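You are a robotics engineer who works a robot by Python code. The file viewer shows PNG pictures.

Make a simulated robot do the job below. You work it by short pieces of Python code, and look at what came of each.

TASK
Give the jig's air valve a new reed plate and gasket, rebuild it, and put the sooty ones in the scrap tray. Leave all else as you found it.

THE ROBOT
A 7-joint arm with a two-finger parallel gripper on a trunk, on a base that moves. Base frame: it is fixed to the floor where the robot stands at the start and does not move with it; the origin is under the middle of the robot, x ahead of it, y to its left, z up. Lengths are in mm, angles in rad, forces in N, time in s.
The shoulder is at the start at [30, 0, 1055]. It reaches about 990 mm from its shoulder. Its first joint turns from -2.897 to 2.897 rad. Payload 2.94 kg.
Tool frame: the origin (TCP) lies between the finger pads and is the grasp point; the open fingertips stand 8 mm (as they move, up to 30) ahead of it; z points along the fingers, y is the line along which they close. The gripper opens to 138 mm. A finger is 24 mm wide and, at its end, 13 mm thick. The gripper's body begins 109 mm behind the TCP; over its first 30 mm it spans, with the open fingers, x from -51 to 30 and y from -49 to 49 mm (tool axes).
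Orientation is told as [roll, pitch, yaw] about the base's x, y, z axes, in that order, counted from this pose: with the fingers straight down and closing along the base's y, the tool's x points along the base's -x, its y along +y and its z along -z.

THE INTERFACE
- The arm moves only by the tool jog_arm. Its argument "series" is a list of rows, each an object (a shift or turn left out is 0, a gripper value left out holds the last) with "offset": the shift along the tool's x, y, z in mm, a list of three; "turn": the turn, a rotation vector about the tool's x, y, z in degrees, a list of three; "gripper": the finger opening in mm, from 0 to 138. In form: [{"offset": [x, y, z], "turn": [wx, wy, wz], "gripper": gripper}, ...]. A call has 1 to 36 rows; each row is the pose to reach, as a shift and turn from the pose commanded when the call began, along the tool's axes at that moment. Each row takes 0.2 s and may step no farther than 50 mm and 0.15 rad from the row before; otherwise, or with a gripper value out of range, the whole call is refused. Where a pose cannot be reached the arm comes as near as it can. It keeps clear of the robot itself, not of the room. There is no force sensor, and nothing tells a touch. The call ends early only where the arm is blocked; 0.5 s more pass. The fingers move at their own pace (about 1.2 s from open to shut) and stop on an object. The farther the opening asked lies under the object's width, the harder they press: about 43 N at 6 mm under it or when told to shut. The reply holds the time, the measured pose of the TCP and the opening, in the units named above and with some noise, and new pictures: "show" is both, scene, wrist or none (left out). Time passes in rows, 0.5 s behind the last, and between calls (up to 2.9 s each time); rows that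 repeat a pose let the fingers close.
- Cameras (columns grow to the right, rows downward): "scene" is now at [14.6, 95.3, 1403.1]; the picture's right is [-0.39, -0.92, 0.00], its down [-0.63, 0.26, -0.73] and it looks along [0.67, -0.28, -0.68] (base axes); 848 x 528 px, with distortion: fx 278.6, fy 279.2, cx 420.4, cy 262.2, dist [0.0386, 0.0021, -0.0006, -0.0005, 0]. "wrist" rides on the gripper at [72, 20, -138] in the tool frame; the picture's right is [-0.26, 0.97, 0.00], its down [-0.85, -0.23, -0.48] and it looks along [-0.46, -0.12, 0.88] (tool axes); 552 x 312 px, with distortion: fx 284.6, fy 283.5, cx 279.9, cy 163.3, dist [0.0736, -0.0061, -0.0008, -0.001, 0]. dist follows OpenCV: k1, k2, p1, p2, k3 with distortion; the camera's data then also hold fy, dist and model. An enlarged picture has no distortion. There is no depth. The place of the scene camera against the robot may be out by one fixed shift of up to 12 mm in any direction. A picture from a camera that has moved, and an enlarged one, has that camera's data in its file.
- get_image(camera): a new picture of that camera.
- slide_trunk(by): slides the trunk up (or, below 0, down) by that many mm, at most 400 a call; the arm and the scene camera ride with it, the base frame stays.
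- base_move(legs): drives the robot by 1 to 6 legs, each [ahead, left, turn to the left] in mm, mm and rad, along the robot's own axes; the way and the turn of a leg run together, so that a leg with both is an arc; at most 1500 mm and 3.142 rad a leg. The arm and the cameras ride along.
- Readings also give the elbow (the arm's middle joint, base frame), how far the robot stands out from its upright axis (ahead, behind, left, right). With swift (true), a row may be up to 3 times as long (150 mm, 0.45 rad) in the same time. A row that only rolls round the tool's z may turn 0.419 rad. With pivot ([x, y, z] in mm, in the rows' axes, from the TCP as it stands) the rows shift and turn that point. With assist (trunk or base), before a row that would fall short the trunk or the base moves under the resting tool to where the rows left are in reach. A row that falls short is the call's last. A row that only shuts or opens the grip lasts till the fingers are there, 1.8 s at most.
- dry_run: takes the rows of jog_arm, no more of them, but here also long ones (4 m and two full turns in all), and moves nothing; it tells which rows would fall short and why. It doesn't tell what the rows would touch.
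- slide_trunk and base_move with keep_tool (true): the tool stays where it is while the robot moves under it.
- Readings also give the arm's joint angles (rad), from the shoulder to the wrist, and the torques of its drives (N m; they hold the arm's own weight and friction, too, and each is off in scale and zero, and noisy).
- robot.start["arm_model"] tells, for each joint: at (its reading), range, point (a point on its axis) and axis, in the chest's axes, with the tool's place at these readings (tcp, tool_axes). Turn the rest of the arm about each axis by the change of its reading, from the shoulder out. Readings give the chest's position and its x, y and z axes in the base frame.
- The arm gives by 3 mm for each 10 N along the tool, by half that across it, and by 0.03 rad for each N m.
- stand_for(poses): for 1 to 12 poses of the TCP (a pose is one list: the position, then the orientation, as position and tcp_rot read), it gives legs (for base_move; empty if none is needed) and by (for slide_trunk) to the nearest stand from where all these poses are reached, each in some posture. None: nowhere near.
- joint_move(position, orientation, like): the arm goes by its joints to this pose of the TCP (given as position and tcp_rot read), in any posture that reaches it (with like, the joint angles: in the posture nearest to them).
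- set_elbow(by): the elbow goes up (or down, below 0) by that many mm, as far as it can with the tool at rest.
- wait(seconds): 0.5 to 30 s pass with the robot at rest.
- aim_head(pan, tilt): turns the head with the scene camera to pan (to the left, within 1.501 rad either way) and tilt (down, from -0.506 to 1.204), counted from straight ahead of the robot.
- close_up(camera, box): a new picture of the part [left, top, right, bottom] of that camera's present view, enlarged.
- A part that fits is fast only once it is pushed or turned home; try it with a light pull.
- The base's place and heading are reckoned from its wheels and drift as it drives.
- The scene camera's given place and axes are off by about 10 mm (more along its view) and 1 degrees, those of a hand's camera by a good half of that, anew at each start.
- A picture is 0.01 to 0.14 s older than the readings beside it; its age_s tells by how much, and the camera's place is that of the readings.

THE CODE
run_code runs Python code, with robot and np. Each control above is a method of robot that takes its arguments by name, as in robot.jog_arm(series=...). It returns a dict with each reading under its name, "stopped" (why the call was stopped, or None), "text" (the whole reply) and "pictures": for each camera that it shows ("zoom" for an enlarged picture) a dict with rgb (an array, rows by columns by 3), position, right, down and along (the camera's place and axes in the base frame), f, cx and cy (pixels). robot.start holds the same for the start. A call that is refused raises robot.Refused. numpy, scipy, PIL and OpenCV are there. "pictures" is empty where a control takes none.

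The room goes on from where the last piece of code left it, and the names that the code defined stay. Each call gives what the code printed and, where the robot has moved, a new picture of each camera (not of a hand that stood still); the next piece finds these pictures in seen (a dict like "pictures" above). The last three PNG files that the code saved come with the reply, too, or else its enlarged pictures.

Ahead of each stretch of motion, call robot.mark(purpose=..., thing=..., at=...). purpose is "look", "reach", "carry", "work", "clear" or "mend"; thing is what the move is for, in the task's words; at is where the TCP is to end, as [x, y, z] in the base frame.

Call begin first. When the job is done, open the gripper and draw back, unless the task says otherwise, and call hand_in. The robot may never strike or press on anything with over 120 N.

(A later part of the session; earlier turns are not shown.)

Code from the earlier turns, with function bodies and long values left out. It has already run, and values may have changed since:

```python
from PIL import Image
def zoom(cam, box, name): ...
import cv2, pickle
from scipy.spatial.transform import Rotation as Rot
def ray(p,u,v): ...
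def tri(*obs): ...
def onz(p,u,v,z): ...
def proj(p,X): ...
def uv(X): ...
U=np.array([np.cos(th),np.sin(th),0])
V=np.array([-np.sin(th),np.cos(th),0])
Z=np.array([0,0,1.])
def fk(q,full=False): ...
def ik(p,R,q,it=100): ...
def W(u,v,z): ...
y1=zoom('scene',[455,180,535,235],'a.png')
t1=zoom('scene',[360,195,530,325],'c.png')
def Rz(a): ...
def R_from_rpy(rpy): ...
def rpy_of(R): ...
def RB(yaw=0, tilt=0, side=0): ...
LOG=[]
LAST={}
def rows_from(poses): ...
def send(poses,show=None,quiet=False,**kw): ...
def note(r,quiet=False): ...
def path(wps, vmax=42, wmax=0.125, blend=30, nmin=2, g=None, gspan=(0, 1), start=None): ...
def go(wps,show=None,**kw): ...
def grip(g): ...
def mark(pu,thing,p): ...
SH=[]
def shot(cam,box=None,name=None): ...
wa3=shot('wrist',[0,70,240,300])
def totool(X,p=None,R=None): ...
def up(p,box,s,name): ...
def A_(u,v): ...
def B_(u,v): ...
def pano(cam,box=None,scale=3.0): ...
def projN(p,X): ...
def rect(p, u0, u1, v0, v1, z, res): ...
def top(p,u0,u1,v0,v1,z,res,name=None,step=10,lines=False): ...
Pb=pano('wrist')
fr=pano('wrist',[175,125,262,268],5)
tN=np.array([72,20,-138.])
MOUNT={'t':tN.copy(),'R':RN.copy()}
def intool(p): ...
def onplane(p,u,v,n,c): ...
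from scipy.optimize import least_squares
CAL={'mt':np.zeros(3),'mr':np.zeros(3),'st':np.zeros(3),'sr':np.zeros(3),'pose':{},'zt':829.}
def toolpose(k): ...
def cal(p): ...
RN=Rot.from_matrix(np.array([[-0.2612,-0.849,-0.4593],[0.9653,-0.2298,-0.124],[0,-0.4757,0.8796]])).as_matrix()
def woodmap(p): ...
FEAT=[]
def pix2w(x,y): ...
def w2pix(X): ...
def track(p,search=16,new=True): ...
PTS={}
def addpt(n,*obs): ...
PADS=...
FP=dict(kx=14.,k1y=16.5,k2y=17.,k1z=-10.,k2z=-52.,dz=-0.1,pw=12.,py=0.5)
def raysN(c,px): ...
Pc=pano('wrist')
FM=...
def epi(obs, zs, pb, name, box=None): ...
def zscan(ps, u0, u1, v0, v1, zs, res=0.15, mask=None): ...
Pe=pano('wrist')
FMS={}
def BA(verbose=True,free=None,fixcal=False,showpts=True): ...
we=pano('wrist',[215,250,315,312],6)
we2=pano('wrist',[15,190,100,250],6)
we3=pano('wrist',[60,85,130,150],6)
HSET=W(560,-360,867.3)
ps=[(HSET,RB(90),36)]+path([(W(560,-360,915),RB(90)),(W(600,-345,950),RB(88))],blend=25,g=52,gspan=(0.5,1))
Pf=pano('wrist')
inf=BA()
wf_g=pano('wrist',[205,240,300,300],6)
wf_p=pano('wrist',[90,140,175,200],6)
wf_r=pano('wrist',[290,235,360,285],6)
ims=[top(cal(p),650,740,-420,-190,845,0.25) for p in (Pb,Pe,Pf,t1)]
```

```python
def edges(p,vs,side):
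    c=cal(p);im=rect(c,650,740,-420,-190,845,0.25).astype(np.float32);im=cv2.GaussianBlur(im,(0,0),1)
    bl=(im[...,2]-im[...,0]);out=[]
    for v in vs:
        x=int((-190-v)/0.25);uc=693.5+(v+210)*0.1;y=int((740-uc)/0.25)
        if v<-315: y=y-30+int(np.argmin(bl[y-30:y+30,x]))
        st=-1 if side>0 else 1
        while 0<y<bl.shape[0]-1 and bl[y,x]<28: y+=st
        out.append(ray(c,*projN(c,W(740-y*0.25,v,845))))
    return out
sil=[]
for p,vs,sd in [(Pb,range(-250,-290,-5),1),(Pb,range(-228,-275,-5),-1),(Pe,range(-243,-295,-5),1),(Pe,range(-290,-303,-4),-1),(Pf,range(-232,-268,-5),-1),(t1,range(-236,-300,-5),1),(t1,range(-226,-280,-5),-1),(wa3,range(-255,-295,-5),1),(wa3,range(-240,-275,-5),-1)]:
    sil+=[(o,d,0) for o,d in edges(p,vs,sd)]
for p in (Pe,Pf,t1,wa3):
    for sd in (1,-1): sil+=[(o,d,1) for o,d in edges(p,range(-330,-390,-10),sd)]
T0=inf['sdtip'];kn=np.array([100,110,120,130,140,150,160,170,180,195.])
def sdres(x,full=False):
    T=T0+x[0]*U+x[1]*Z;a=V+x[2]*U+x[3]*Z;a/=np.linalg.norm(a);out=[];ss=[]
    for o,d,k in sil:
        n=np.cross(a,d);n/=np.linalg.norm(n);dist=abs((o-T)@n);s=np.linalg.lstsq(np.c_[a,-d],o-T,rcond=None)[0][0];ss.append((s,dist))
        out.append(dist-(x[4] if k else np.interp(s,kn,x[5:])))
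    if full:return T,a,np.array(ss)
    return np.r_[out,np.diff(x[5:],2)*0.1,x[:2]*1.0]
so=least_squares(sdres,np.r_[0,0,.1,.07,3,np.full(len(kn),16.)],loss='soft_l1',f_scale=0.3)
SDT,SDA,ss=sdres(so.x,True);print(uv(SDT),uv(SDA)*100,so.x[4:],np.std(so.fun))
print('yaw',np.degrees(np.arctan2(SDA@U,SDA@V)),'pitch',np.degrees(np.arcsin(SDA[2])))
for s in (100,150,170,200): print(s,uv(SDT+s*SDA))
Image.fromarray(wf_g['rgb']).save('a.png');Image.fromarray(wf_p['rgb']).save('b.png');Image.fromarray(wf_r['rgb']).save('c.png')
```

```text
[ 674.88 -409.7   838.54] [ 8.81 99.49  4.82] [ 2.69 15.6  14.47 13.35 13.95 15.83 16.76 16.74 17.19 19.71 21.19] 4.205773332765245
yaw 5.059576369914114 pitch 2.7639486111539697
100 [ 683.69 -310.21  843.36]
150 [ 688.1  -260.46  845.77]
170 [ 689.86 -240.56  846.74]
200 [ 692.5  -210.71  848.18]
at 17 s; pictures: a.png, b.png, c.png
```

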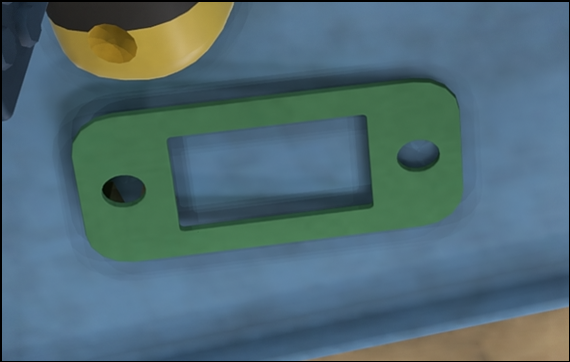

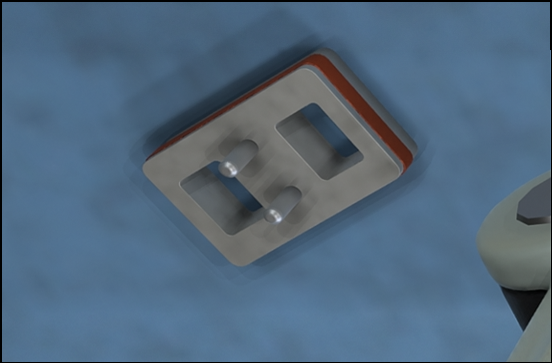

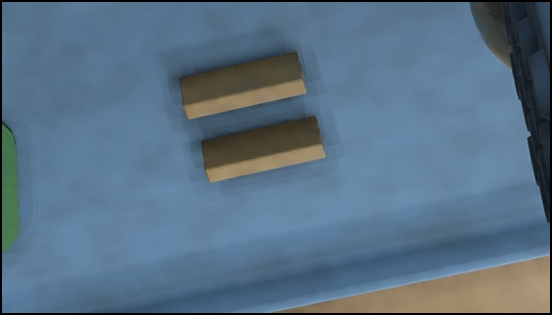

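```python
f=so.fun[:len(sil)];print(np.round(f,1))
sil=[s for s,e in zip(sil,f) if abs(e)<2.0]
so=least_squares(sdres,so.x,loss='soft_l1',f_scale=0.3)
SDT,SDA,ss=sdres(so.x,True);print(uv(SDT),uv(SDA)*100,so.x[4:],np.std(so.fun));print(np.round(so.fun,1))
print('yaw',np.degrees(np.arctan2(SDA@U,SDA@V)),'pitch',np.degrees(np.arcsin(SDA[2])))
for s in (100,150,170,200): print(s,uv(SDT+s*SDA))
print(tri((cal(Pe),410,668),(cal(t1),454,215))[0]@np.array([U,V,Z]).T)
```

```text
[ -2.4  -0.8  -0.    0.3   0.2   0.3   0.1   0.2  -0.6  -0.6  -0.   -0.3  -0.2  -0.2   0.    0.2   0.2  -0.5 -16.6 -16.5   0.1   0.1   0.1  -0.1  -0.2  -0.4
  -0.4  -0.3  -0.2   0.1   0.2   0.1   0.3  11.   -0.    0.1   0.3 -16.6 -16.6 -16.3 -16.1  -2.5  -2.   -0.7   0.2   0.6   0.4   0.4   0.2   0.2   0.1  -0.1
   0.1   0.2   0.5   0.9   0.6   0.2   0.9   0.7   0.3   0.1   1.1   0.6   1.1  17.2  18.3  -0.1   0.2   0.3  -0.   -0.1  -0.   -0.4  -0.6  -0.7  -0.7  -0.7
  -0.4  -0.2   0.1   0.1  -0.1  -0.1  -0.2  -0.2  -0.5  -0.7  -0.7  -0.5  -0.5  -0.2   0.2  -0.2  -0.1  -0.3  -0.2  -0.3  -0.2  -0.   -0.1   0.1  -0.   -0.1
   0.7   0.5   0.6   0.4   0.3   0.3   3.4   3.    2.4   2.8   1.8   3.1   0.1   0.3   0.1   0.1  -0.1  -0.3  -0.1  -0.5  -0.3   0.1  -0.1  -0.1]
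[ 674.1  -409.7   839.85] [ 9.69 99.47  3.49] [ 2.59 15.64 14.52 13.41 14.02 15.89 16.93 16.91 17.55 18.9  20.24] 0.44052065765765547
[-0.4 -0.2  0.2  0.1  0.2  0.1  0.2 -0.6 -0.8 -0.1 -0.4 -0.2 -0.2  0.2  0.3  0.2 -0.4 -0.1 -0.1 -0.1 -0.3 -0.3 -0.5 -0.5 -0.4 -0.3  0.1  0.2  0.1  0.4  0.4
  0.1  0.4 -1.  -0.3  0.2  0.6  0.4  0.4  0.2  0.3  0.2 -0.1  0.1  0.2  0.9  0.7  0.2 -0.2  0.6  0.4  0.1 -0.   1.   0.5  1.  -0.3 -0.   0.2 -0.  -0.1 -0.1
 -0.5 -0.7 -0.8 -0.7 -0.7 -0.3 -0.2  0.1  0.1 -0.1 -0.2 -0.2 -0.2 -0.4 -0.5 -0.5 -0.3 -0.3 -0.   0.3 -0.1  0.  -0.1  0.  -0.1 -0.1  0.  -0.1  0.1 -0.  -0.1
  0.7  0.4  0.5  0.2  0.1  0.   2.2  0.1  0.3  0.1  0.1 -0.1 -0.3  0.1 -0.3 -0.1  0.3  0.1  0.1  0.   0.2  0.1 -0.1 -0.1  0.1  0.1  0.   0.5  2. ]
yaw 5.566799703573761 pitch 2.0004780302200875
100 [ 683.8  -310.23  843.34]
150 [ 688.65 -260.5   845.09]
170 [ 690.59 -240.61  845.78]
200 [ 693.49 -210.77  846.83]
[ 681.47 -309.8   846.25]
at 17 s; pictures: none, as the robot has not moved
```

```python
SDT=W(673.8,-409.7,837.9);SDA=W(682.7,-310,845.5)-SDT;SDA/=np.linalg.norm(SDA)
RSD=RB(84.9,-68)
print(uv(RSD[:,2]),uv(RSD[:,0]),np.degrees(np.arccos(-RSD[:,2]@SDA)))
tipc=SDT+139*SDA;tipc[2]=848
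GSD=tipc-22*RSD[:,2];print(uv(tipc),uv(GSD))
pre=GSD+[0,0,55]
ps=path([(W(655,-290,945),RB(86,-35)),(pre,RSD)],blend=40)
print(len(ps),robot.dry_run(series=rows_from(ps+path([(GSD,RSD)],start=(pre,RSD))))['text'])
def chestT():
    return np.array(LAST['chest position']),np.array(LAST['chest axes']).T
def simq(ps,q=None):
    cp,cR=chestT();cR=Rz(-0.353);q=np.array(LAST['joint angles']) if q is None else q;out=[]
    for p,R,g in ps:
        q,e1,e2=ik(cR.T@(p-cp),cR.T@R,q);out.append(np.r_[q,e1,e2])
    return np.array(out)
print(chestT()[1]);print(simq(ps)[[0,len(ps)//2,-1]])
```

```text
[-0.08 -0.92 -0.37] [-0.03 -0.37  0.93] 17.658047606303043
[ 686.12 -271.65  848.  ] [ 687.94 -251.33  856.24]
12 every row is in reach
[[ 0.94  0.35  0.  ]
 [-0.35  0.94  0.  ]
 [ 0.    0.    1.  ]]
[[ 0.27  0.53 -0.35  1.55  0.17  1.08 -2.19  0.    0.  ]
 [-0.39  0.7  -0.65  1.63 -0.39  0.92 -1.38  0.    0.  ]
 [-0.61  1.09 -0.78  1.47 -0.55  1.08 -1.05  0.    0.  ]]
at 17 s; pictures: scene, wrist
```

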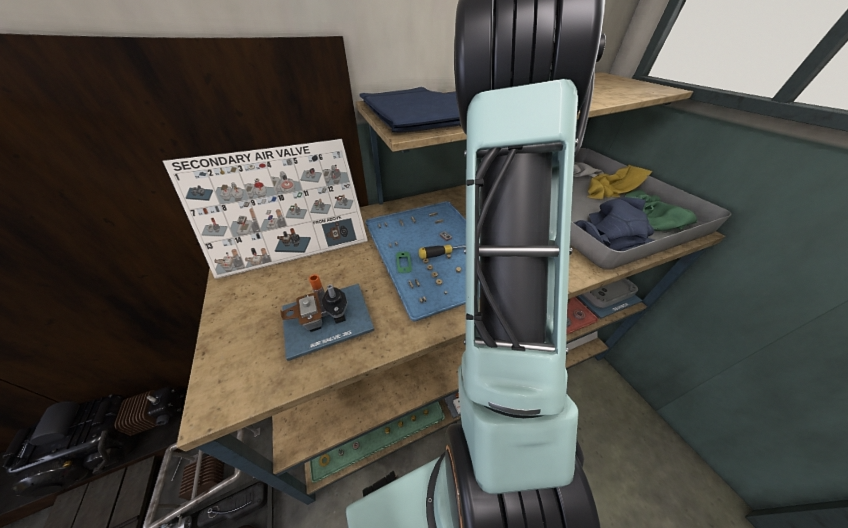

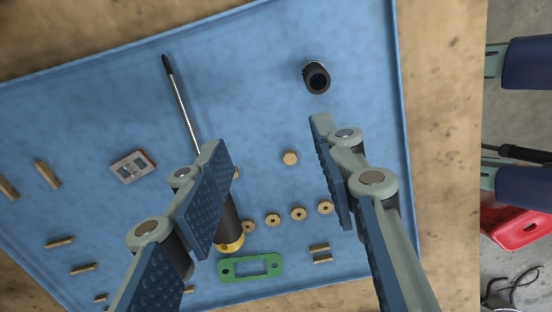

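```python
mark('reach','screwdriver',GSD)
r=send(ps)
Pg=pano('wrist');Image.fromarray(Pg['rgb']).save('a.png')
```

```text
t 19.9 cmd [ 687.94 -251.33  911.24] err [0.13 0.7  0.36] rot err [ 0.03 -0.18 -0.16] gap 52.0 
  q [-0.62  1.09 -0.79  1.47 -0.54  1.08 -1.06] tq [ -0.37 -17.71  -6.82  -2.94  -1.38   0.8   -0.02] elbow [ 428.45  102.23 1197.9 ] trunk [-275.0, 179.0]
at 20 s; pictures: scene, wrist, a.png
```

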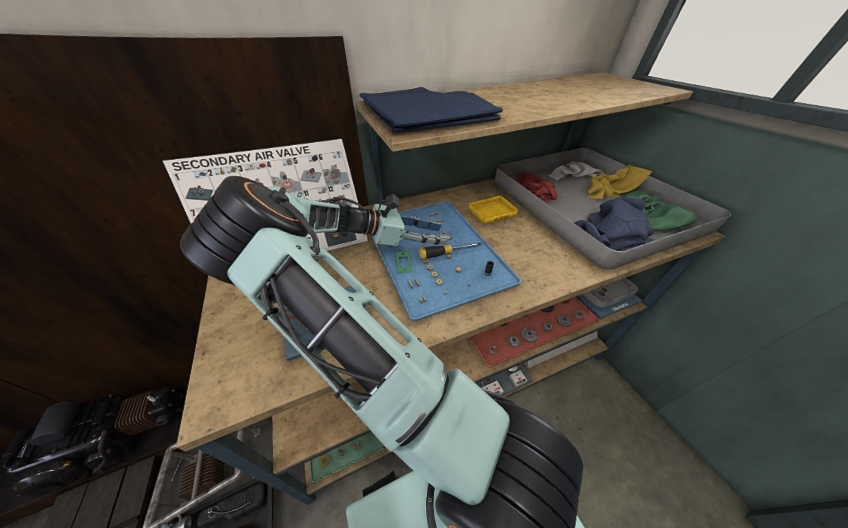

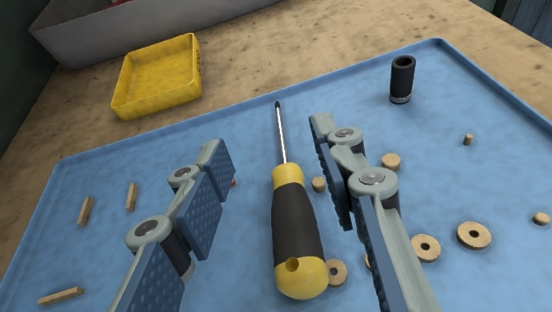

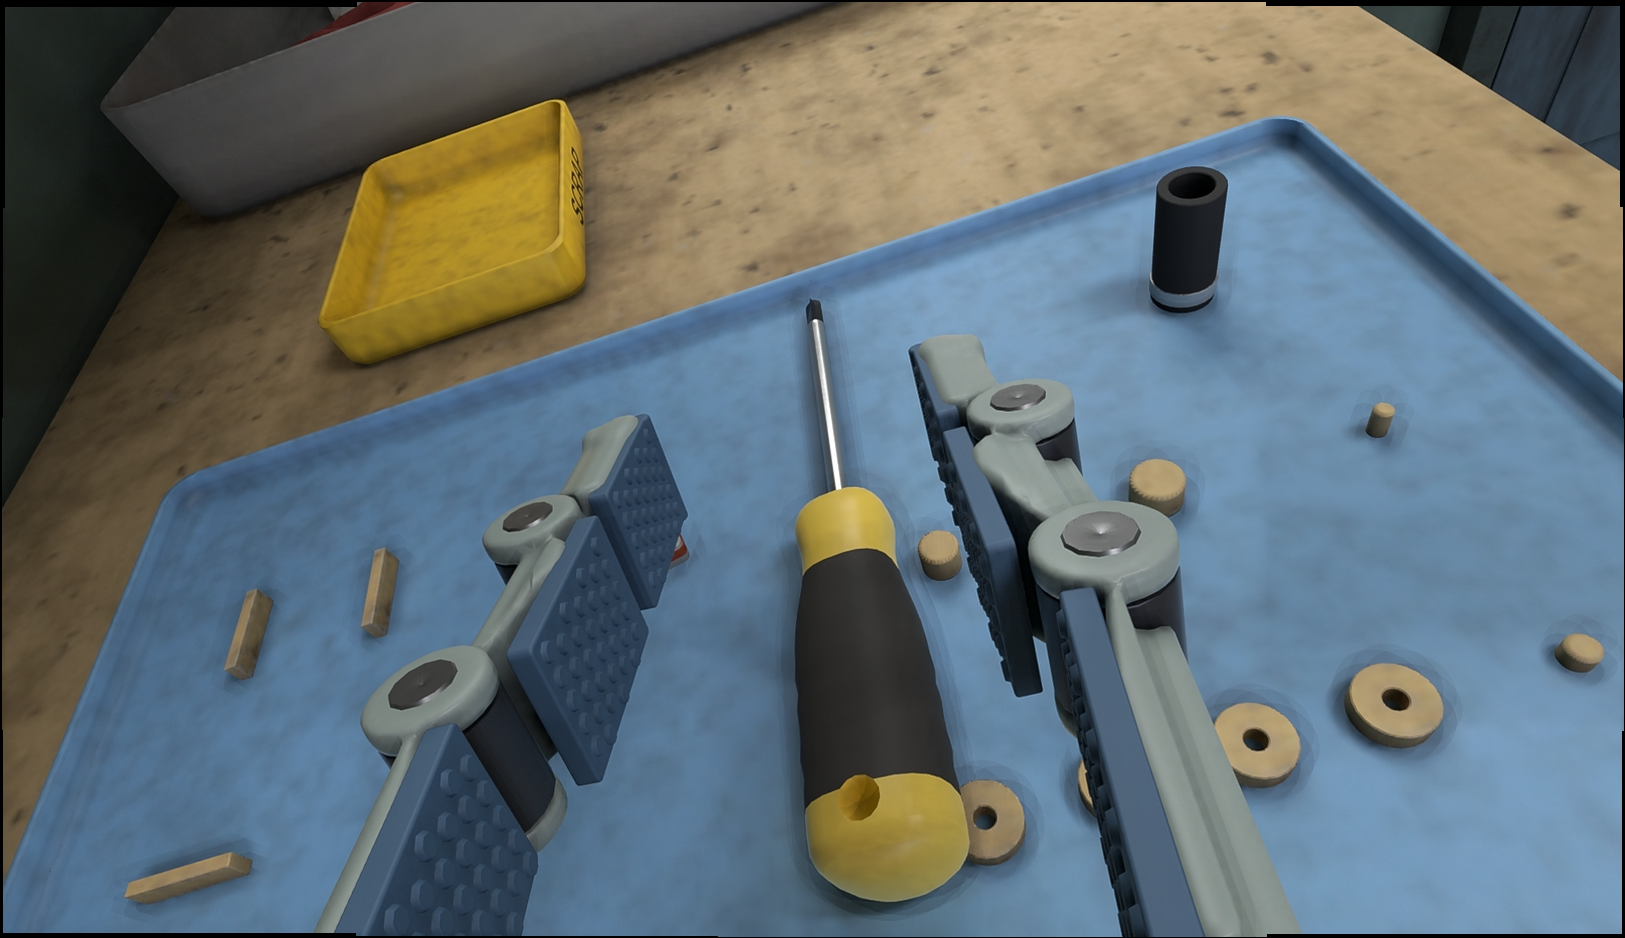

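```python
addpt('ring1',(Pg,1396,699));addpt('ring2',(Pg,1256,740));addpt('ring4',(Pg,985.5,818));addpt('sdtip',(Pg,813,299.5));addpt('hose2',(Pg,1192,185),(Pf,938,242))
inf=BA(verbose=False)
print(track(Pg,search=12))
Sg=pano('scene',[300,185,540,320],4);print(track(Sg,search=12))
inf=BA()
sg=pano('scene',[340,185,490,280],5);Image.fromarray(sg['rgb']).save('a.png')
```

```text
(67, 19)
(125, 2)
mount [  68.54   23.6  -129.79] +- [0.4  0.13 0.55] [-0.27  0.07 -0.24] scene [  3.02  -0.95 -15.36] [0.34 0.58 0.13] table 819.81 +- 0.56 kx 12.94 py 0.66
{'img10': 0.23, 'img0': 0.49, 'img19': 0.23, 'img16': 0.47, 'img21': 0.32, 'img25': 0.33, 'img38': 0.27, 'img17': 0.37, 'img33': 0.46, 'img5': 0.53, 'img37': 0.22, 'img28': 0.26, 'img2': 0.81, 'img14': 0.18, 'img18': 0.43, 'hose': 1.36, 'screwF': 0.62, 'screwR': 0.84, 'hole': 0.69, 'ring1': 0.41, 'ring2': 0.46, 'ring3': 0.31, 'ring4': 0.52, 'bigpeg': 0.42, 'sdtip': 0.42, 'gh1': 0.22, 'gh2': 0.46, 'hose2': 0.19, 'knuckle': 0.45, 'pads': 0.11, 'prior': 0.62, 'pose': 0.79}
{(2, 'k1'): array([34.  , -8.07]), (2, 'k2'): array([ 35.02, -47.92]), (1, 'k1'): array([39.08, -8.05]), (1, 'k2'): array([ 40.09, -48.03]), (3, 'k1'): array([22.71, -9.05]), (3, 'k2'): array([ 23.72, -48.96]), (7, 'k1'): array([39.78, -8.26]), (7, 'k2'): array([ 40.86, -48.2 ])}
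 pose 2 [-0.23 -0.25  0.52] [-0.14  0.17 -0.06]
 pose 3 [ 0.26 -0.16  0.84] [ 0.19 -0.06  0.  ]
 pose 4 [ 0.62 -1.47  1.24] [ 0.09 -0.   -0.01]
 pose 5 [0.62 0.18 0.23] [-0.02  0.12 -0.01]
 pose 7 [ 0.6  -1.42 -0.63] [-0.2   0.01  0.06]
 pose 8 [-0.58  0.28 -0.07] [ 0.07 -0.23 -0.13]
  hose [578.76 106.61 933.28]
  screwF [549.65 106.53 886.36]
  screwR [549.73  50.62 885.65]
  hole [579.43 145.49 883.05]
  ring1 [ 581.33 -218.74  829.43]
  ring2 [ 611.35 -218.57  829.36]
  ring3 [ 641.25 -218.63  829.49]
  ring4 [ 671.02 -218.51  829.58]
  bigpeg [ 601.33 -288.78  831.53]
  sdtip [ 673.77 -409.54  829.16]
  gh1 [ 660.61 -148.89  826.54]
  gh2 [ 718.23 -164.32  833.56]
  hose2 [ 560.43 -360.72  863.33]
at 20 s; pictures: a.png
```

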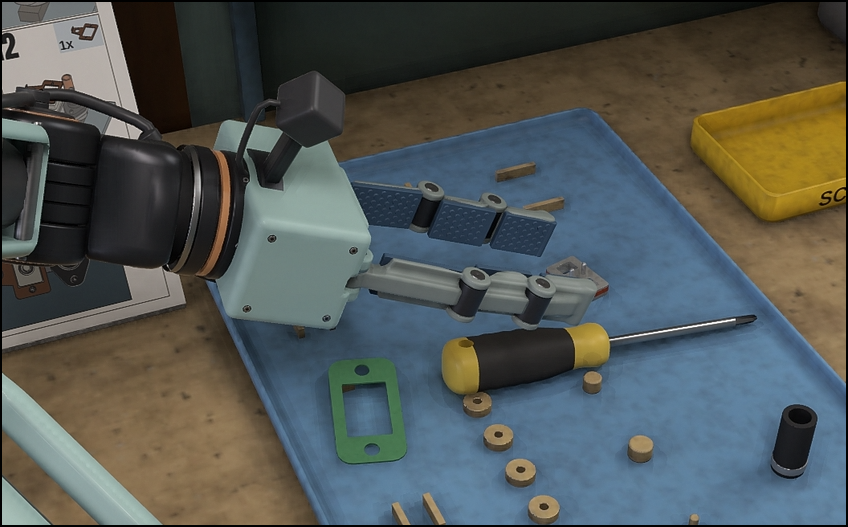

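```python
for n,u,v,dy in [('d near tip',343,57,.45),('d far tip',405,222,.45),('d near base',287,190,-.45),('d far base',364,375,-.45)]:
    print(n,onplane(intool(fr),u,v,[0,1,0],-20.2-FP['py']+dy))
ZS=836
def edges(p,vs,side):
    c=cal(p);im=rect(c,650,740,-420,-190,ZS,0.25).astype(np.float32);im=cv2.GaussianBlur(im,(0,0),1)
    bl=(im[...,2]-im[...,0]);out=[]
    for v in vs:
        x=int((-190-v)/0.25);uc=693.5+(v+210)*0.1;y=int((740-uc)/0.25)
        if v<-315: y=y-30+int(np.argmin(bl[y-30:y+30,x]))
        st=-1 if side>0 else 1
        while 0<y<bl.shape[0]-1 and bl[y,x]<28: y+=st
        out.append(ray(c,*projN(c,W(740-y*0.25,v,ZS))))
    return out
sil=[]
for p,vs,sd in [(Pg,range(-232,-308,-3),1),(Pg,range(-232,-308,-3),-1),(Pb,range(-255,-290,-5),1),(Pb,range(-228,-275,-5),-1),(Pe,range(-243,-295,-5),1),(Pe,range(-290,-303,-4),-1),(Pf,range(-232,-268,-5),-1),(t1,range(-236,-300,-5),1),(t1,range(-226,-280,-5),-1)]:
    sil+=[(o,d,0) for o,d in edges(p,vs,sd)]
for p in (Pe,Pf,Pg,sg):
    for sd in (1,-1): sil+=[(o,d,1) for o,d in edges(p,range(-330,-390,-10),sd)]
T0=inf['sdtip']
so=least_squares(sdres,np.r_[0,0,.1,.07,3,np.full(len(kn),16.)],loss='cauchy',f_scale=0.5)
sil=[s for s,e in zip(sil,so.fun) if abs(e)<1.5];so=least_squares(sdres,so.x,loss='soft_l1',f_scale=0.3)
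SDT,SDA,ss=sdres(so.x,True);print(uv(SDT),uv(SDA)*100,so.x[4:],np.std(so.fun))
print('yaw',np.degrees(np.arctan2(SDA@U,SDA@V)),'pitch',np.degrees(np.arcsin(SDA[2])))
for s in (100,150,170,200): print(s,uv(SDT+s*SDA))
print('junction',uv(tri((cal(Pe),410,668),(cal(sg),610,340))[0]))
c=cal(Pg)
for n,a,b in [('scrapFL',(556,246),(322,373)),('scrapBL',(324,324),(178,222)),('scrapFR',(562,102),(645,287)),('scrapBR',(371,165),(478,152))]:
    X,e=tri((c,*a),(cal(y1),*b));print(n,uv(X),e)
tipz=pano('wrist',[255,85,300,125],6);Image.fromarray(cv2.resize(tipz['rgb'],None,fx=2,fy=2,interpolation=cv2.INTER_CUBIC)).save('a.png')
```

```text
d near tip [ 11.71 -20.41  27.78]
d far tip [-11.61 -20.41  27.92]
d near base [ 11.57 -21.31  -4.99]
d far base [-11.53 -21.31  -4.85]
[ 674.5  -409.54  830.51] [ 9.24 99.49  4.01] [ 2.59 12.04 14.33 13.12 14.03 15.87 16.84 16.99 17.2  17.81 18.71] 0.3312233668902471
yaw 5.304810853704245 pitch 2.2956831415111116
100 [ 683.74 -310.05  834.52]
150 [ 688.36 -260.3   836.52]
170 [ 690.21 -240.4   837.32]
200 [ 692.98 -210.56  838.52]
junction [ 681.19 -310.15  837.89]
scrapFL [ 765.17 -471.99  845.53] [0.51, 0.51]
scrapBL [ 866.6  -472.4   846.57] [0.59, 0.59]
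scrapFR [ 766.24 -609.65  843.51] [1.41, 1.41]
scrapBR [ 868.4  -607.05  845.24] [0.38, 0.38]
at 20 s; pictures: a.png
```

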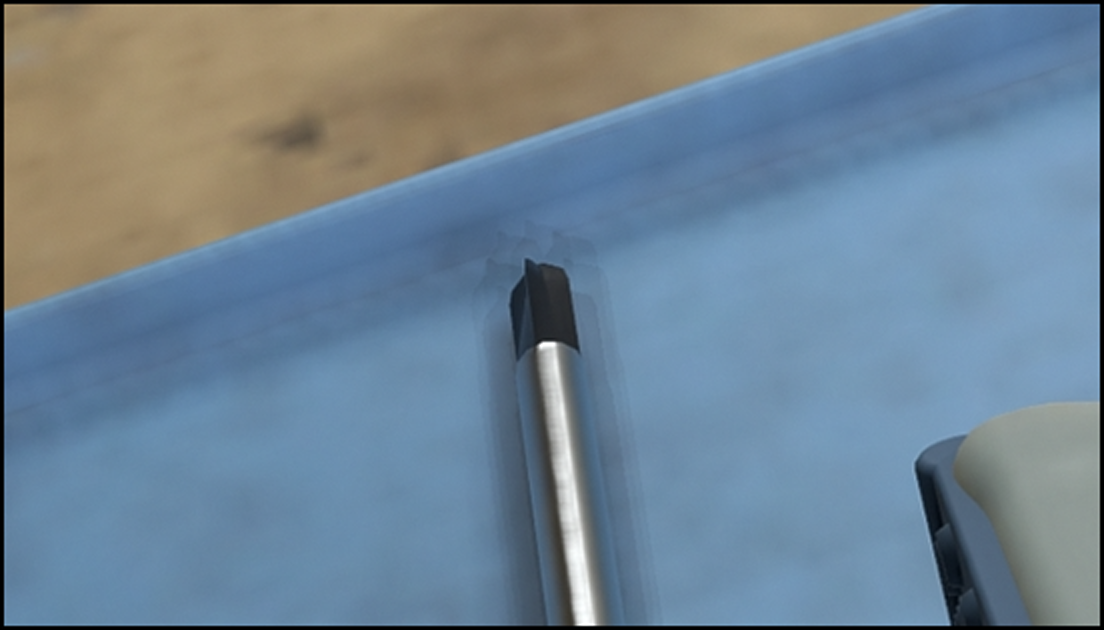

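```python
tipc=W(688.1,-264.5,837.8);RSD=RB(84.8,-68);GSD=tipc-29.5*RSD[:,2];print(uv(GSD))
mark('reach','screwdriver',GSD)
ps=path([(GSD,RSD)],vmax=16,g=46)+[(GSD,RSD,24)]
r=send(ps);K_SDG=len(LOG)-1
Ph=pano('wrist');Image.fromarray(Ph['rgb']).save('a.png')
sh=pano('scene',[350,200,495,285],5);Image.fromarray(sh['rgb']).save('b.png')
```

```text
[ 690.58 -237.26  848.85]
t 22.2 cmd [ 690.58 -237.26  848.85] err [-0.32 -0.52 -0.15] rot err [-0.   -0.12 -0.11] gap 33.1 
  q [-0.61  1.23 -0.76  1.41 -0.49  1.07 -1.  ] tq [  0.25 -18.41  -7.14  -2.84  -1.45   0.91  -0.01] elbow [ 442.27  107.53 1156.3 ] trunk [-275.0, 179.0]
at 22 s; pictures: scene, wrist, a.png, b.png
```

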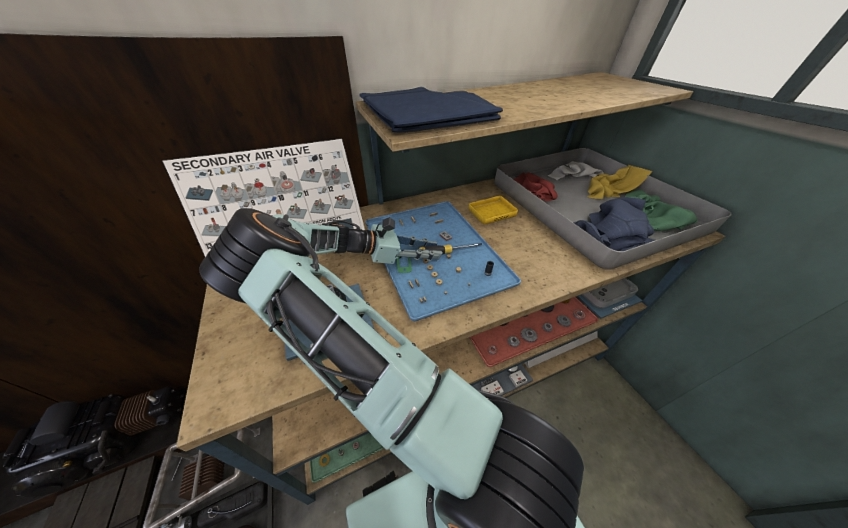

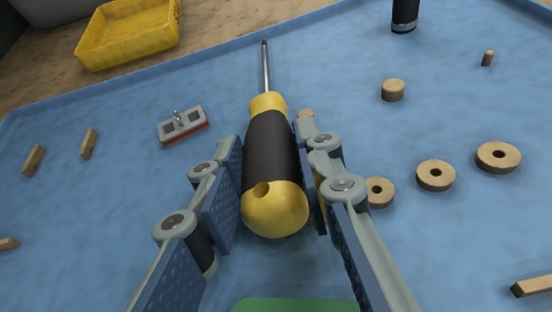

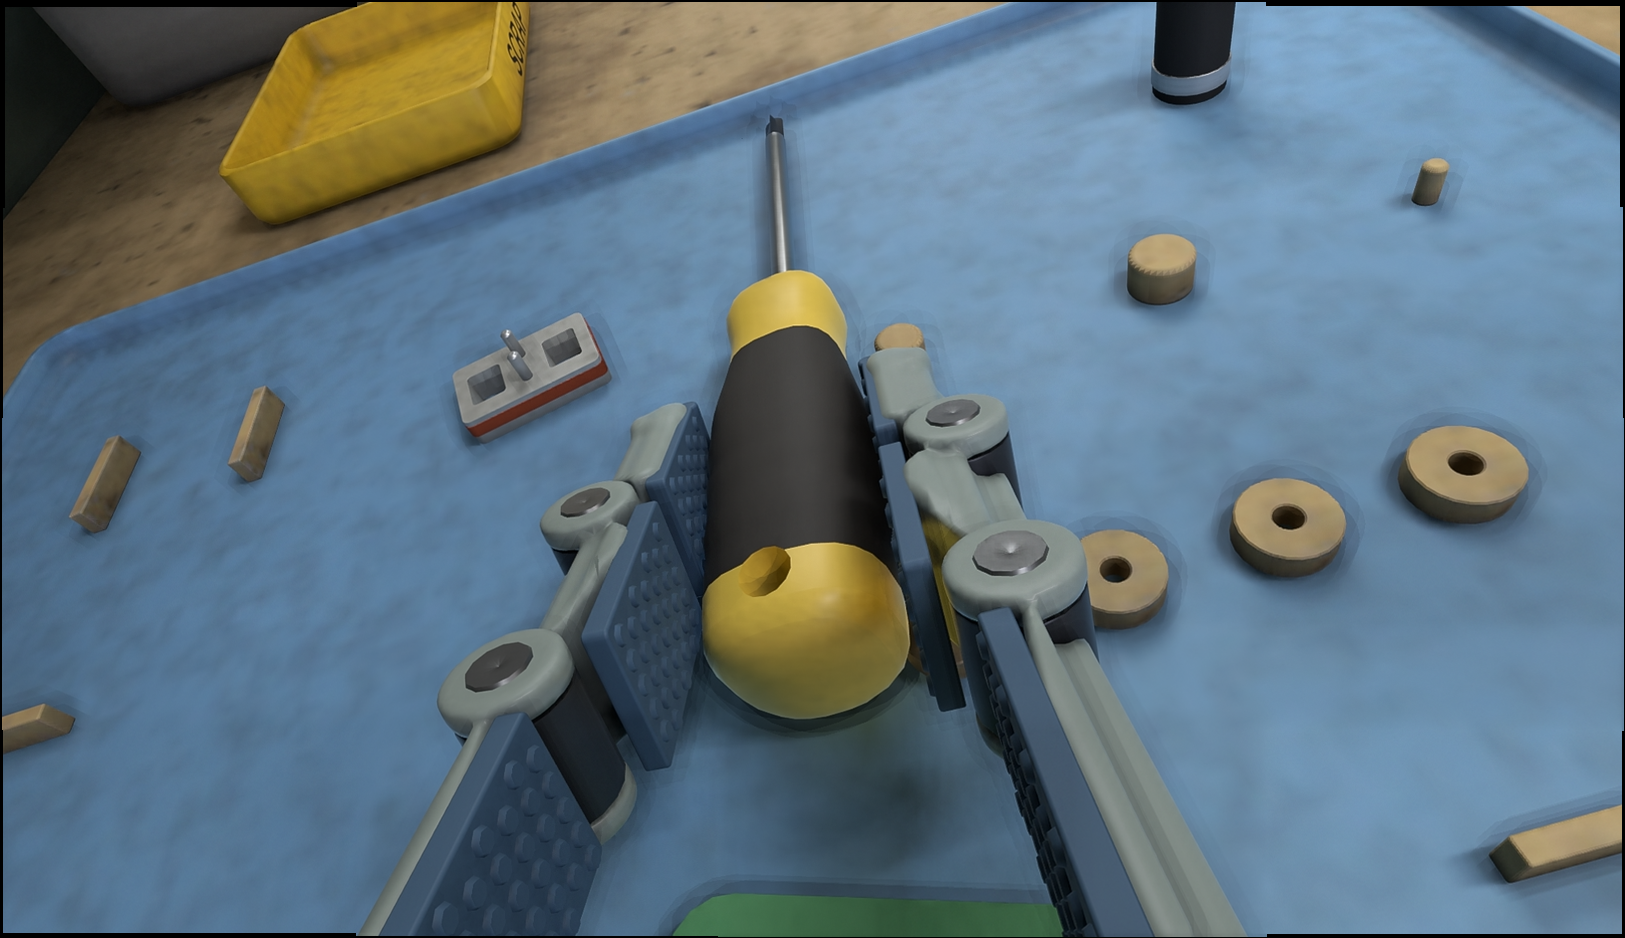

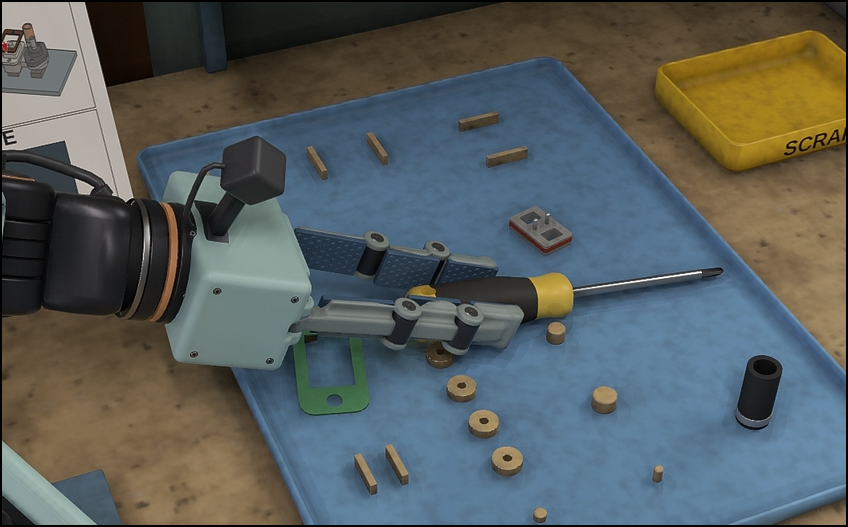

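```python
print(track(Ph,search=10))
addpt('ring1',(Ph,1466,463));addpt('ring2',(Ph,1289,517));addpt('ring3',(Ph,1115.5,570))
inf=BA(free=[len(LOG)-1],fixcal=True,showpts=False)
wh_p=pano('wrist',[145,92,220,155],6)
wh_t=pano('wrist',[240,25,290,100],6);sh_t=pano('scene',[440,232,490,260],6)
Image.fromarray(cv2.resize(wh_t['rgb'],None,fx=2,fy=2,interpolation=cv2.INTER_CUBIC)).save('a.png');Image.fromarray(sh_t['rgb']).save('b.png');Image.fromarray(wh_p['rgb']).save('c.png')
tp,tR=toolpose(len(LOG)-1)
X,e=tri((cal(Ph),775,119),(cal(sh),722,271));print('tip',uv(X),e,totool(X,tp,tR))
print('axis tool',tR.T@(-SDA),totool(SDT,tp,tR))
```

```text
(19, 12)
 pose 9 [ 0.3  -0.81 -0.02] [ 0.02 -0.16 -0.08]
tip [ 671.43 -408.65  829.07] [0.03, 0.03] [ 46.24   3.71 166.48]
axis tool [0.34 0.   0.94] [ 47.8    0.57 166.5 ]
at 22 s; pictures: a.png, b.png, c.png
```

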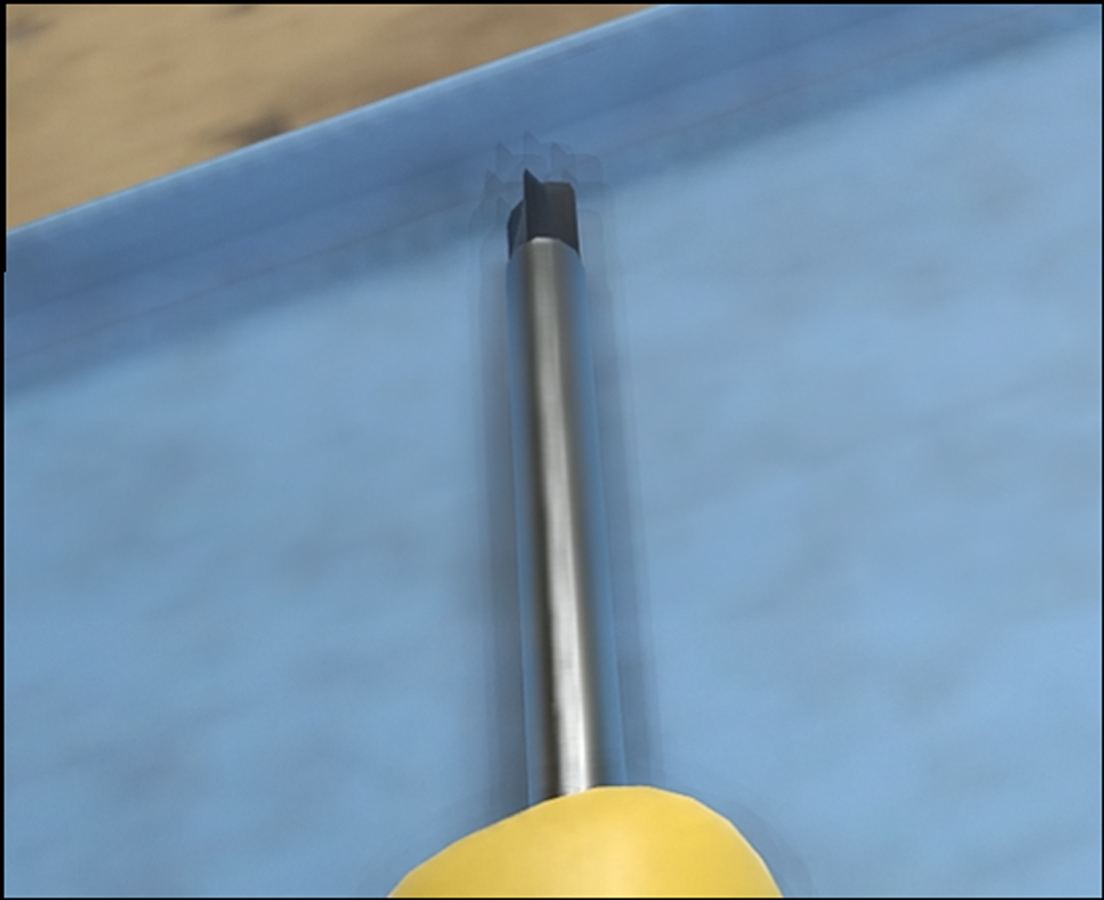

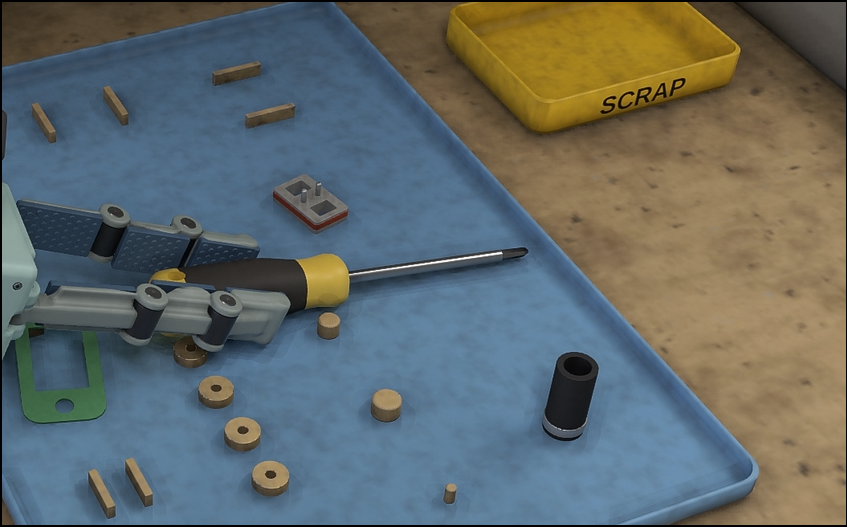

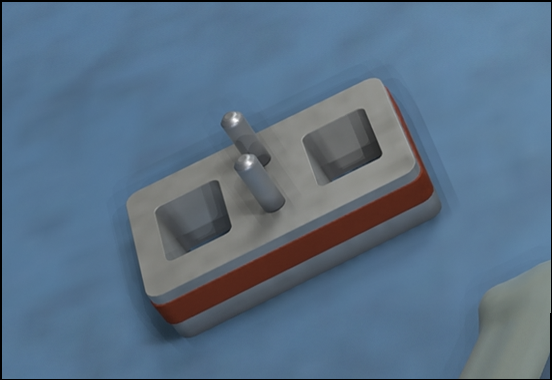

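```python
SD={'tip':np.array([46.2,3.7,166.5]),'a':np.array([0.325,0.02,0.945])};SD['a']/=np.linalg.norm(SD['a'])
def sdpose(X,psi):
    R0_=RB(0);a=R0_@SD['a'];ax=np.cross(a,-Z);R=Rz(np.radians(psi))@Rot.from_rotvec(ax/np.linalg.norm(ax)*np.arccos(-a[2])).as_matrix()@R0_
    return X-R@SD['tip'],R
SF=W(549.65,106.5,886.3);SB=W(609.5,106.5,886.3)
wps=[(GSD+[0,0,70],RSD),(W(630,-130,1060),RB(55,-30)),sdpose(SF+W(0,-30,85),0),sdpose(SF+[0,0,40],-70)]
ps=path(wps,blend=70,wmax=0.14)
print(len(ps));print(np.array([uv(p+R@SD['tip']) for p,R,g in ps])[::2])
q=simq(ps);print(q[::4]);print(q[-1])
ps2=[(*sdpose(SF,a),None) for a in np.arange(-70,-141,-7)]+[(*sdpose(SF,a),None) for a in np.arange(-140,185,8)]
q2=simq(ps2,q[-1,:7]);print(q2[::5]);print(q2[-1])
for qq in q2[::5]:
    cp=np.array(LAST['chest position']);print(uv(cp+Rz(-0.353)@fk(qq[:7],True)[2][3]),end=' ')
print(robot.dry_run(series=rows_from(ps))['text'])
```

```text
28
[[ 671.33 -407.9   839.56]
 [ 664.52 -401.41  886.85]
 [ 621.46 -352.03  910.6 ]
 [ 584.5  -292.31  922.  ]
 [ 555.82 -222.51  929.59]
 [ 542.06 -154.1   936.77]
 [ 536.43  -84.19  940.17]
 [ 537.94  -17.35  947.97]
 [ 550.22   34.28  955.48]
 [ 556.87   65.7   959.59]
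 [ 552.17   82.02  956.27]
 [ 551.18   92.01  946.42]
 [ 550.65   98.95  936.36]
 [ 549.79  105.52  927.56]]
[[-0.61  1.21 -0.76  1.42 -0.49  1.08 -1.01  0.    0.  ]
 [-0.6   0.9  -0.75  1.38 -0.35  1.31 -1.14  0.    0.  ]
 [-0.53  0.64 -0.72  1.28 -0.04  1.6  -1.07  0.    0.  ]
 [-0.8   0.32 -0.82  1.52  0.06  1.47 -0.52  0.    0.  ]
 [-1.16 -0.07 -0.77  1.79 -0.18  1.19  0.32  0.    0.  ]
 [-1.18 -0.03 -0.61  1.78 -0.32  1.23  1.05  0.    0.  ]
 [-1.17  0.17 -0.63  1.64 -0.24  1.36  1.55  0.    0.  ]]
[-1.15  0.28 -0.65  1.56 -0.16  1.44  1.76  0.    0.  ]
[[-1.15  0.3  -0.65  1.65 -0.15  1.33  1.78  0.    0.  ]
 [-1.07  0.47 -0.73  1.45  0.05  1.54  2.19  0.    0.  ]
 [-0.98  0.58 -0.83  1.34  0.27  1.7   2.61  0.    0.  ]
 [-1.07  0.48 -0.74  1.44  0.07  1.56  2.22  0.    0.  ]
 [-1.16  0.29 -0.65  1.66 -0.16  1.32  1.75  0.    0.  ]
 [-1.17  0.07 -0.58  1.89 -0.3   1.07  1.21  0.    0.  ]
 [-1.14 -0.08 -0.63  2.02 -0.21  0.88  0.41  0.    0.  ]
 [-1.18 -0.06 -0.85  2.    0.15  0.9  -0.66  0.    0.  ]
 [-1.04  0.17 -0.95  1.83  0.5   1.21 -1.68  0.    0.  ]
 [-0.83  0.38 -0.81  1.6   0.54  1.51 -2.37  0.    0.  ]
 [-0.76  0.5  -0.67  1.4   0.4   1.67 -2.92  0.    0.  ]]
[-0.71  0.49 -0.56  1.37  0.33  1.68 -3.    0.    0.  ]
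[ 216.74   41.7  1391.97] [ 253.09   81.66 1365.26] [ 285.62   94.62 1344.69] [ 256.15   84.09 1362.94] [ 214.58   39.14 1393.28] [ 182.3   -27.85 1413.14] [ 161.72  -79.8  1417.22] [ 167.34  -81.23 1416.86] [ 208.97  -14.41 1407.34] [ 266.44   27.36 1381.84] [ 300.11   48.05 1359.76] every row is in reach
at 22 s; pictures: scene, wrist
```

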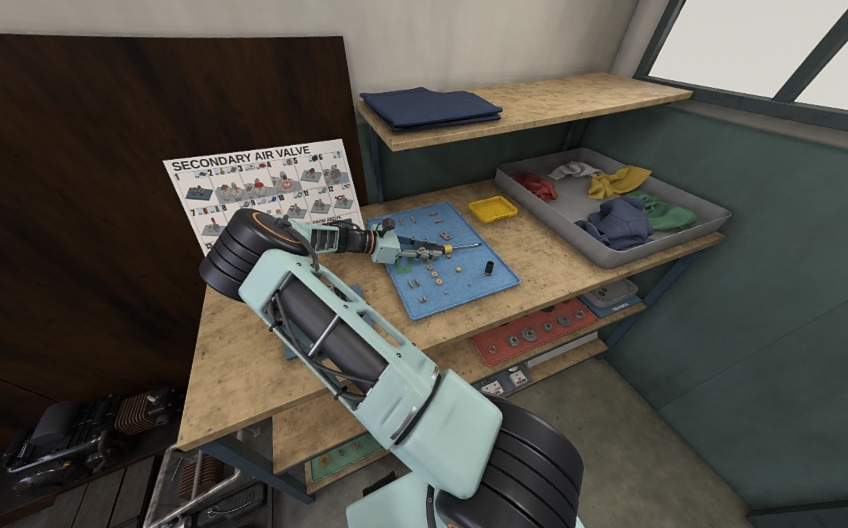

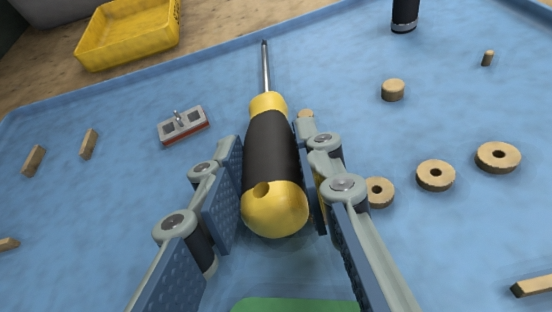

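```python
cp=np.array([82.2,-107.5,1055.]);cR=Rz(-0.353)
def ikw(p,R,q): return ik(cR.T@(p-cp),cR.T@R,q)
def fkw(q):
    p,R,pts,ax=fk(q,True);return cp+cR@p,cR@R,cp+pts@cR.T
lift=(GSD+W(-25,0,110),RB(84.8,-62))
qa=ikw(*lift,LAST['joint angles'])[0];print(qa)
tgt=sdpose(SF+[0,0,75],-60)
qb,e1,e2=ikw(*tgt,[0.15,0.3,0.65,1.6,-0.4,1.4,1.3]);print(qb,e1,e2)
for s in np.linspace(0,1,9):
    p,R,pts=fkw(qa+(qb-qa)*s);print(uv(p),'tip',uv(p+R@SD['tip']),'elbow',uv(pts[3]),'wrist',uv(pts[5]))
ps2=[(*sdpose(SF,a),None) for a in np.arange(-60,-161,-8)]+[(*sdpose(SF,a),None) for a in np.arange(-160,185,8)]
q2=simq(ps2,qb);
for qq,pp in zip(q2[::4],ps2[::4]): print(qq,uv(fkw(qq[:7])[2][3]))
```

```text
[-0.67  0.91 -0.81  1.58 -0.52  1.08 -1.14]
[-0.07  0.22  0.68  1.52 -0.46  1.55  1.83] 0.00015059674258004026 4.84729470737995e-07
[ 665.58 -237.26  958.85] tip [ 646.6  -404.93  921.48] elbow [ 393.81   93.85 1256.96] wrist [ 687.29    1.95 1086.48]
[ 658.06 -195.3   932.88] tip [ 620.94 -351.45  868.77] elbow [ 389.9    69.79 1278.95] wrist [ 685.14   22.16 1094.  ]
[ 651.75 -146.74  925.09] tip [ 601.38 -285.1   834.6 ] elbow [ 381.52   46.75 1300.4 ] wrist [ 679.94   46.5  1114.42]
[645.27 -95.66 934.53] tip [ 588.03 -211.46  819.72] elbow [ 368.73   25.19 1321.09] wrist [ 670.34   72.69 1146.7 ]
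[636.69 -45.34 958.98] tip [ 579.68 -135.99  823.32] elbow [ 351.65    5.59 1340.71] wrist [ 654.69   99.02 1188.8 ]
[623.86   1.86 995.2 ] tip [574.17 -63.44 843.1 ] elbow [ 330.48  -11.56 1358.88] wrist [ 631.32  124.45 1237.9 ]
[ 604.92   44.59 1039.28] tip [568.89   2.55 875.56] elbow [ 305.58  -25.8  1375.21] wrist [ 598.9   148.65 1290.52]
[ 578.54   82.39 1086.91] tip [561.37  59.58 916.45] elbow [ 277.4   -36.65 1389.25] wrist [ 556.71  171.86 1342.85]
[ 544.23  115.45 1133.81] tip [549.65 106.5  961.3 ] elbow [ 246.55  -43.74 1400.61] wrist [ 504.79  194.71 1391.  ]
[-0.07  0.25  0.67  1.71 -0.49  1.36  1.91  0.    0.  ] [ 258.28  -43.33 1396.89]
[-0.15  0.39  0.58  1.52 -0.43  1.55  2.4   0.    0.  ] [ 302.57  -29.09 1377.17]
[-0.18  0.47  0.48  1.38 -0.3   1.66  2.83  0.    0.  ] [ 329.73  -23.61 1361.51]
[-0.66  0.49 -0.38  1.33  0.16  1.68  3.    0.    0.  ] [ 308.65   38.53 1357.3 ]
[-0.79  0.49 -0.48  1.35  0.1   1.66  2.69  0.    0.  ] [ 294.92   55.97 1357.55]
[-0.84  0.41 -0.39  1.46 -0.09  1.54  2.29  0.    0.  ] [ 268.     46.48 1373.23]
[-0.87  0.27 -0.31  1.64 -0.24  1.36  1.89  0.    0.  ] [ 234.06   18.6  1393.19]
[-0.86  0.12 -0.25  1.82 -0.32  1.16  1.44  0.    0.  ] [ 199.54  -20.98 1408.59]
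[-0.82 -0.02 -0.25  1.97 -0.28  0.96  0.85  0.    0.  ] [ 169.37  -58.02 1415.41]
[-0.79 -0.08 -0.35  2.04 -0.07  0.85  0.06  0.    0.  ] [ 155.13  -78.08 1416.37]
[-0.78 -0.04 -0.49  1.99  0.22  0.92 -0.8   0.    0.  ] [ 168.11  -71.65 1415.79]
[-0.71  0.1  -0.55  1.85  0.41  1.14 -1.54  0.    0.  ] [ 206.45  -42.65 1409.94]
[-0.62  0.26 -0.51  1.67  0.45  1.38 -2.1   0.    0.  ] [ 254.01  -14.97 1394.68]
[-0.57  0.39 -0.42  1.48  0.37  1.56 -2.56  0.    0.  ] [ 292.13    4.67 1375.81]
[-0.56  0.47 -0.33  1.36  0.22  1.66 -2.98  0.    0.  ] [ 311.44   20.33 1361.87]
at 22 s; pictures: none, as the robot has not moved
```

```python
B_pose=sdpose(W(560,-190,960),55)
wps=[(GSD+[0,0,75],RSD),(W(640,-200,1040),RB(72,-32)),B_pose]
ps=path(wps,blend=70,wmax=0.14)
print(len(ps));print(np.array([uv(p+R@SD['tip']) for p,R,g in ps])[::2])
q=simq(ps);qa=q[-1,:7];print(qa)
for qq in q[::3]: print('elbow',uv(fkw(qq[:7])[2][3]),'wrist',uv(fkw(qq[:7])[2][5]))
tgt=sdpose(SF+[0,0,75],-40)
qb,e1,e2=ikw(*tgt,[0.35,0.3,0.95,1.6,-0.5,1.4,1.3]);print(qb,e1,e2)
for s in np.linspace(0,1,9):
    p,R,pts=fkw(qa+(qb-qa)*s);print(uv(p),'tip',uv(p+R@SD['tip']),'elbow',uv(pts[3]),'wrist',uv(pts[5]))
ps2=[(*sdpose(SF,a),None) for a in np.arange(-40,-137,-8)]+[(*sdpose(SF,a),None) for a in np.arange(-136,175,8)]
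q2=simq(ps2,qb);
for qq,pp in zip(q2[::4],ps2[::4]): print(qq,uv(fkw(qq[:7])[2][3]))
print(q2[-1])
```

```text
16
[[ 671.33 -407.9   839.22]
 [ 668.27 -405.82  889.22]
 [ 639.02 -380.36  904.89]
 [ 610.47 -344.26  910.35]
 [ 589.51 -306.32  913.94]
 [ 574.46 -267.9   923.01]
 [ 564.84 -229.14  936.68]
 [ 560.43 -194.83  956.48]]
[-0.18  0.08 -0.73  1.68  0.39  1.38 -1.58]
elbow [ 440.38  106.99 1159.06] wrist [713.88  12.3  959.38]
elbow [ 413.98   85.6  1236.63] wrist [ 713.22    1.46 1072.26]
elbow [ 366.08   25.99 1323.02] wrist [ 694.99  -47.46 1222.71]
elbow [ 306.74  -27.38 1374.85] wrist [ 640.37 -124.85 1321.65]
elbow [ 238.99  -68.74 1403.93] wrist [ 558.24 -213.48 1376.04]
elbow [ 200.9   -85.31 1411.89] wrist [ 499.48 -269.55 1388.5 ]
[ 0.28  0.14  1.02  1.64 -0.46  1.41  1.5 ] 0.0013029852176040817 4.371931344593344e-06
[ 554.67 -200.32 1131.31] tip [ 560.49 -191.63  958.8 ] elbow [ 200.9   -85.31 1411.89] wrist [ 499.48 -269.55 1388.5 ]
[ 558.98 -158.43 1118.72] tip [ 540.71 -151.44  947.  ] elbow [ 206.48  -81.61 1411.07] wrist [ 530.51 -215.28 1383.18]
[ 560.71 -118.76 1109.46] tip [ 524.64 -115.59  940.46] elbow [ 211.17  -77.91 1410.29] wrist [ 552.2  -157.5  1378.55]
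[ 560.82  -80.68 1103.71] tip [514.12 -82.21 937.32] elbow [ 214.91  -74.35 1409.61] wrist [ 564.06  -97.77 1375.16]
[ 559.88  -43.37 1101.63] tip [509.99 -49.49 936.27] elbow [ 217.64  -71.06 1409.05] wrist [ 565.87  -37.69 1373.51]
[ 557.99   -5.98 1103.38] tip [512.38 -15.76 936.96] elbow [ 219.35  -68.17 1408.67] wrist [ 557.68   21.12 1374.03]
[ 554.83   32.27 1109.16] tip [520.77  20.57 940.12] elbow [ 220.04  -65.84 1408.48] wrist [ 539.79   77.03 1377.03]
[ 549.68   71.9  1119.21] tip [533.9   60.95 947.45] elbow [ 219.74  -64.16 1408.51] wrist [ 512.75  128.49 1382.68]
[ 541.5   113.06 1133.81] tip [549.65 106.5  961.3 ] elbow [ 218.47  -63.28 1408.76] wrist [ 477.32  174.05 1391.  ]
[ 0.25  0.19  1.    1.82 -0.53  1.23  1.62  0.    0.  ] [ 236.16  -66.67 1404.66]
[ 0.06  0.36  0.88  1.64 -0.56  1.48  2.17  0.    0.  ] [ 293.92  -55.79 1383.73]
[-0.03  0.47  0.76  1.46 -0.47  1.64  2.63  0.    0.  ] [ 329.96  -43.69 1363.91]
[-0.14  0.5   0.49  1.35 -0.26  1.69  3.    0.    0.  ] [ 337.73  -28.71 1357.31]
[-0.14  0.46  0.56  1.42 -0.37  1.64  2.68  0.    0.  ] [ 324.4   -27.88 1365.32]
[-0.09  0.35  0.67  1.59 -0.48  1.5   2.24  0.    0.  ] [ 291.2   -37.59 1383.52]
[ 0.03  0.2   0.76  1.78 -0.49  1.27  1.72  0.    0.  ] [ 240.49  -51.95 1402.93]
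[ 0.19  0.02  0.79  1.94 -0.33  1.01  1.03  0.    0.  ] [ 179.11  -54.46 1414.44]
[ 0.24 -0.09  0.66  2.03 -0.02  0.86  0.16  0.    0.  ] [ 144.52  -50.85 1415.93]
[ 0.22 -0.06  0.51  2.01  0.23  0.9  -0.66  0.    0.  ] [ 156.47  -58.08 1416.08]
[ 0.24  0.06  0.47  1.89  0.31  1.06 -1.31  0.    0.  ] [ 199.21  -70.08 1412.37]
[ 0.24  0.22  0.51  1.72  0.23  1.26 -1.78  0.    0.  ] [ 254.16  -82.78 1399.32]
[ 0.2   0.38  0.58  1.53  0.08  1.46 -2.17  0.    0.  ] [ 306.15  -86.76 1378.  ]
[ 0.15  0.48  0.65  1.41 -0.06  1.59 -2.45  0.    0.  ]
at 22 s; pictures: none, as the robot has not moved
```

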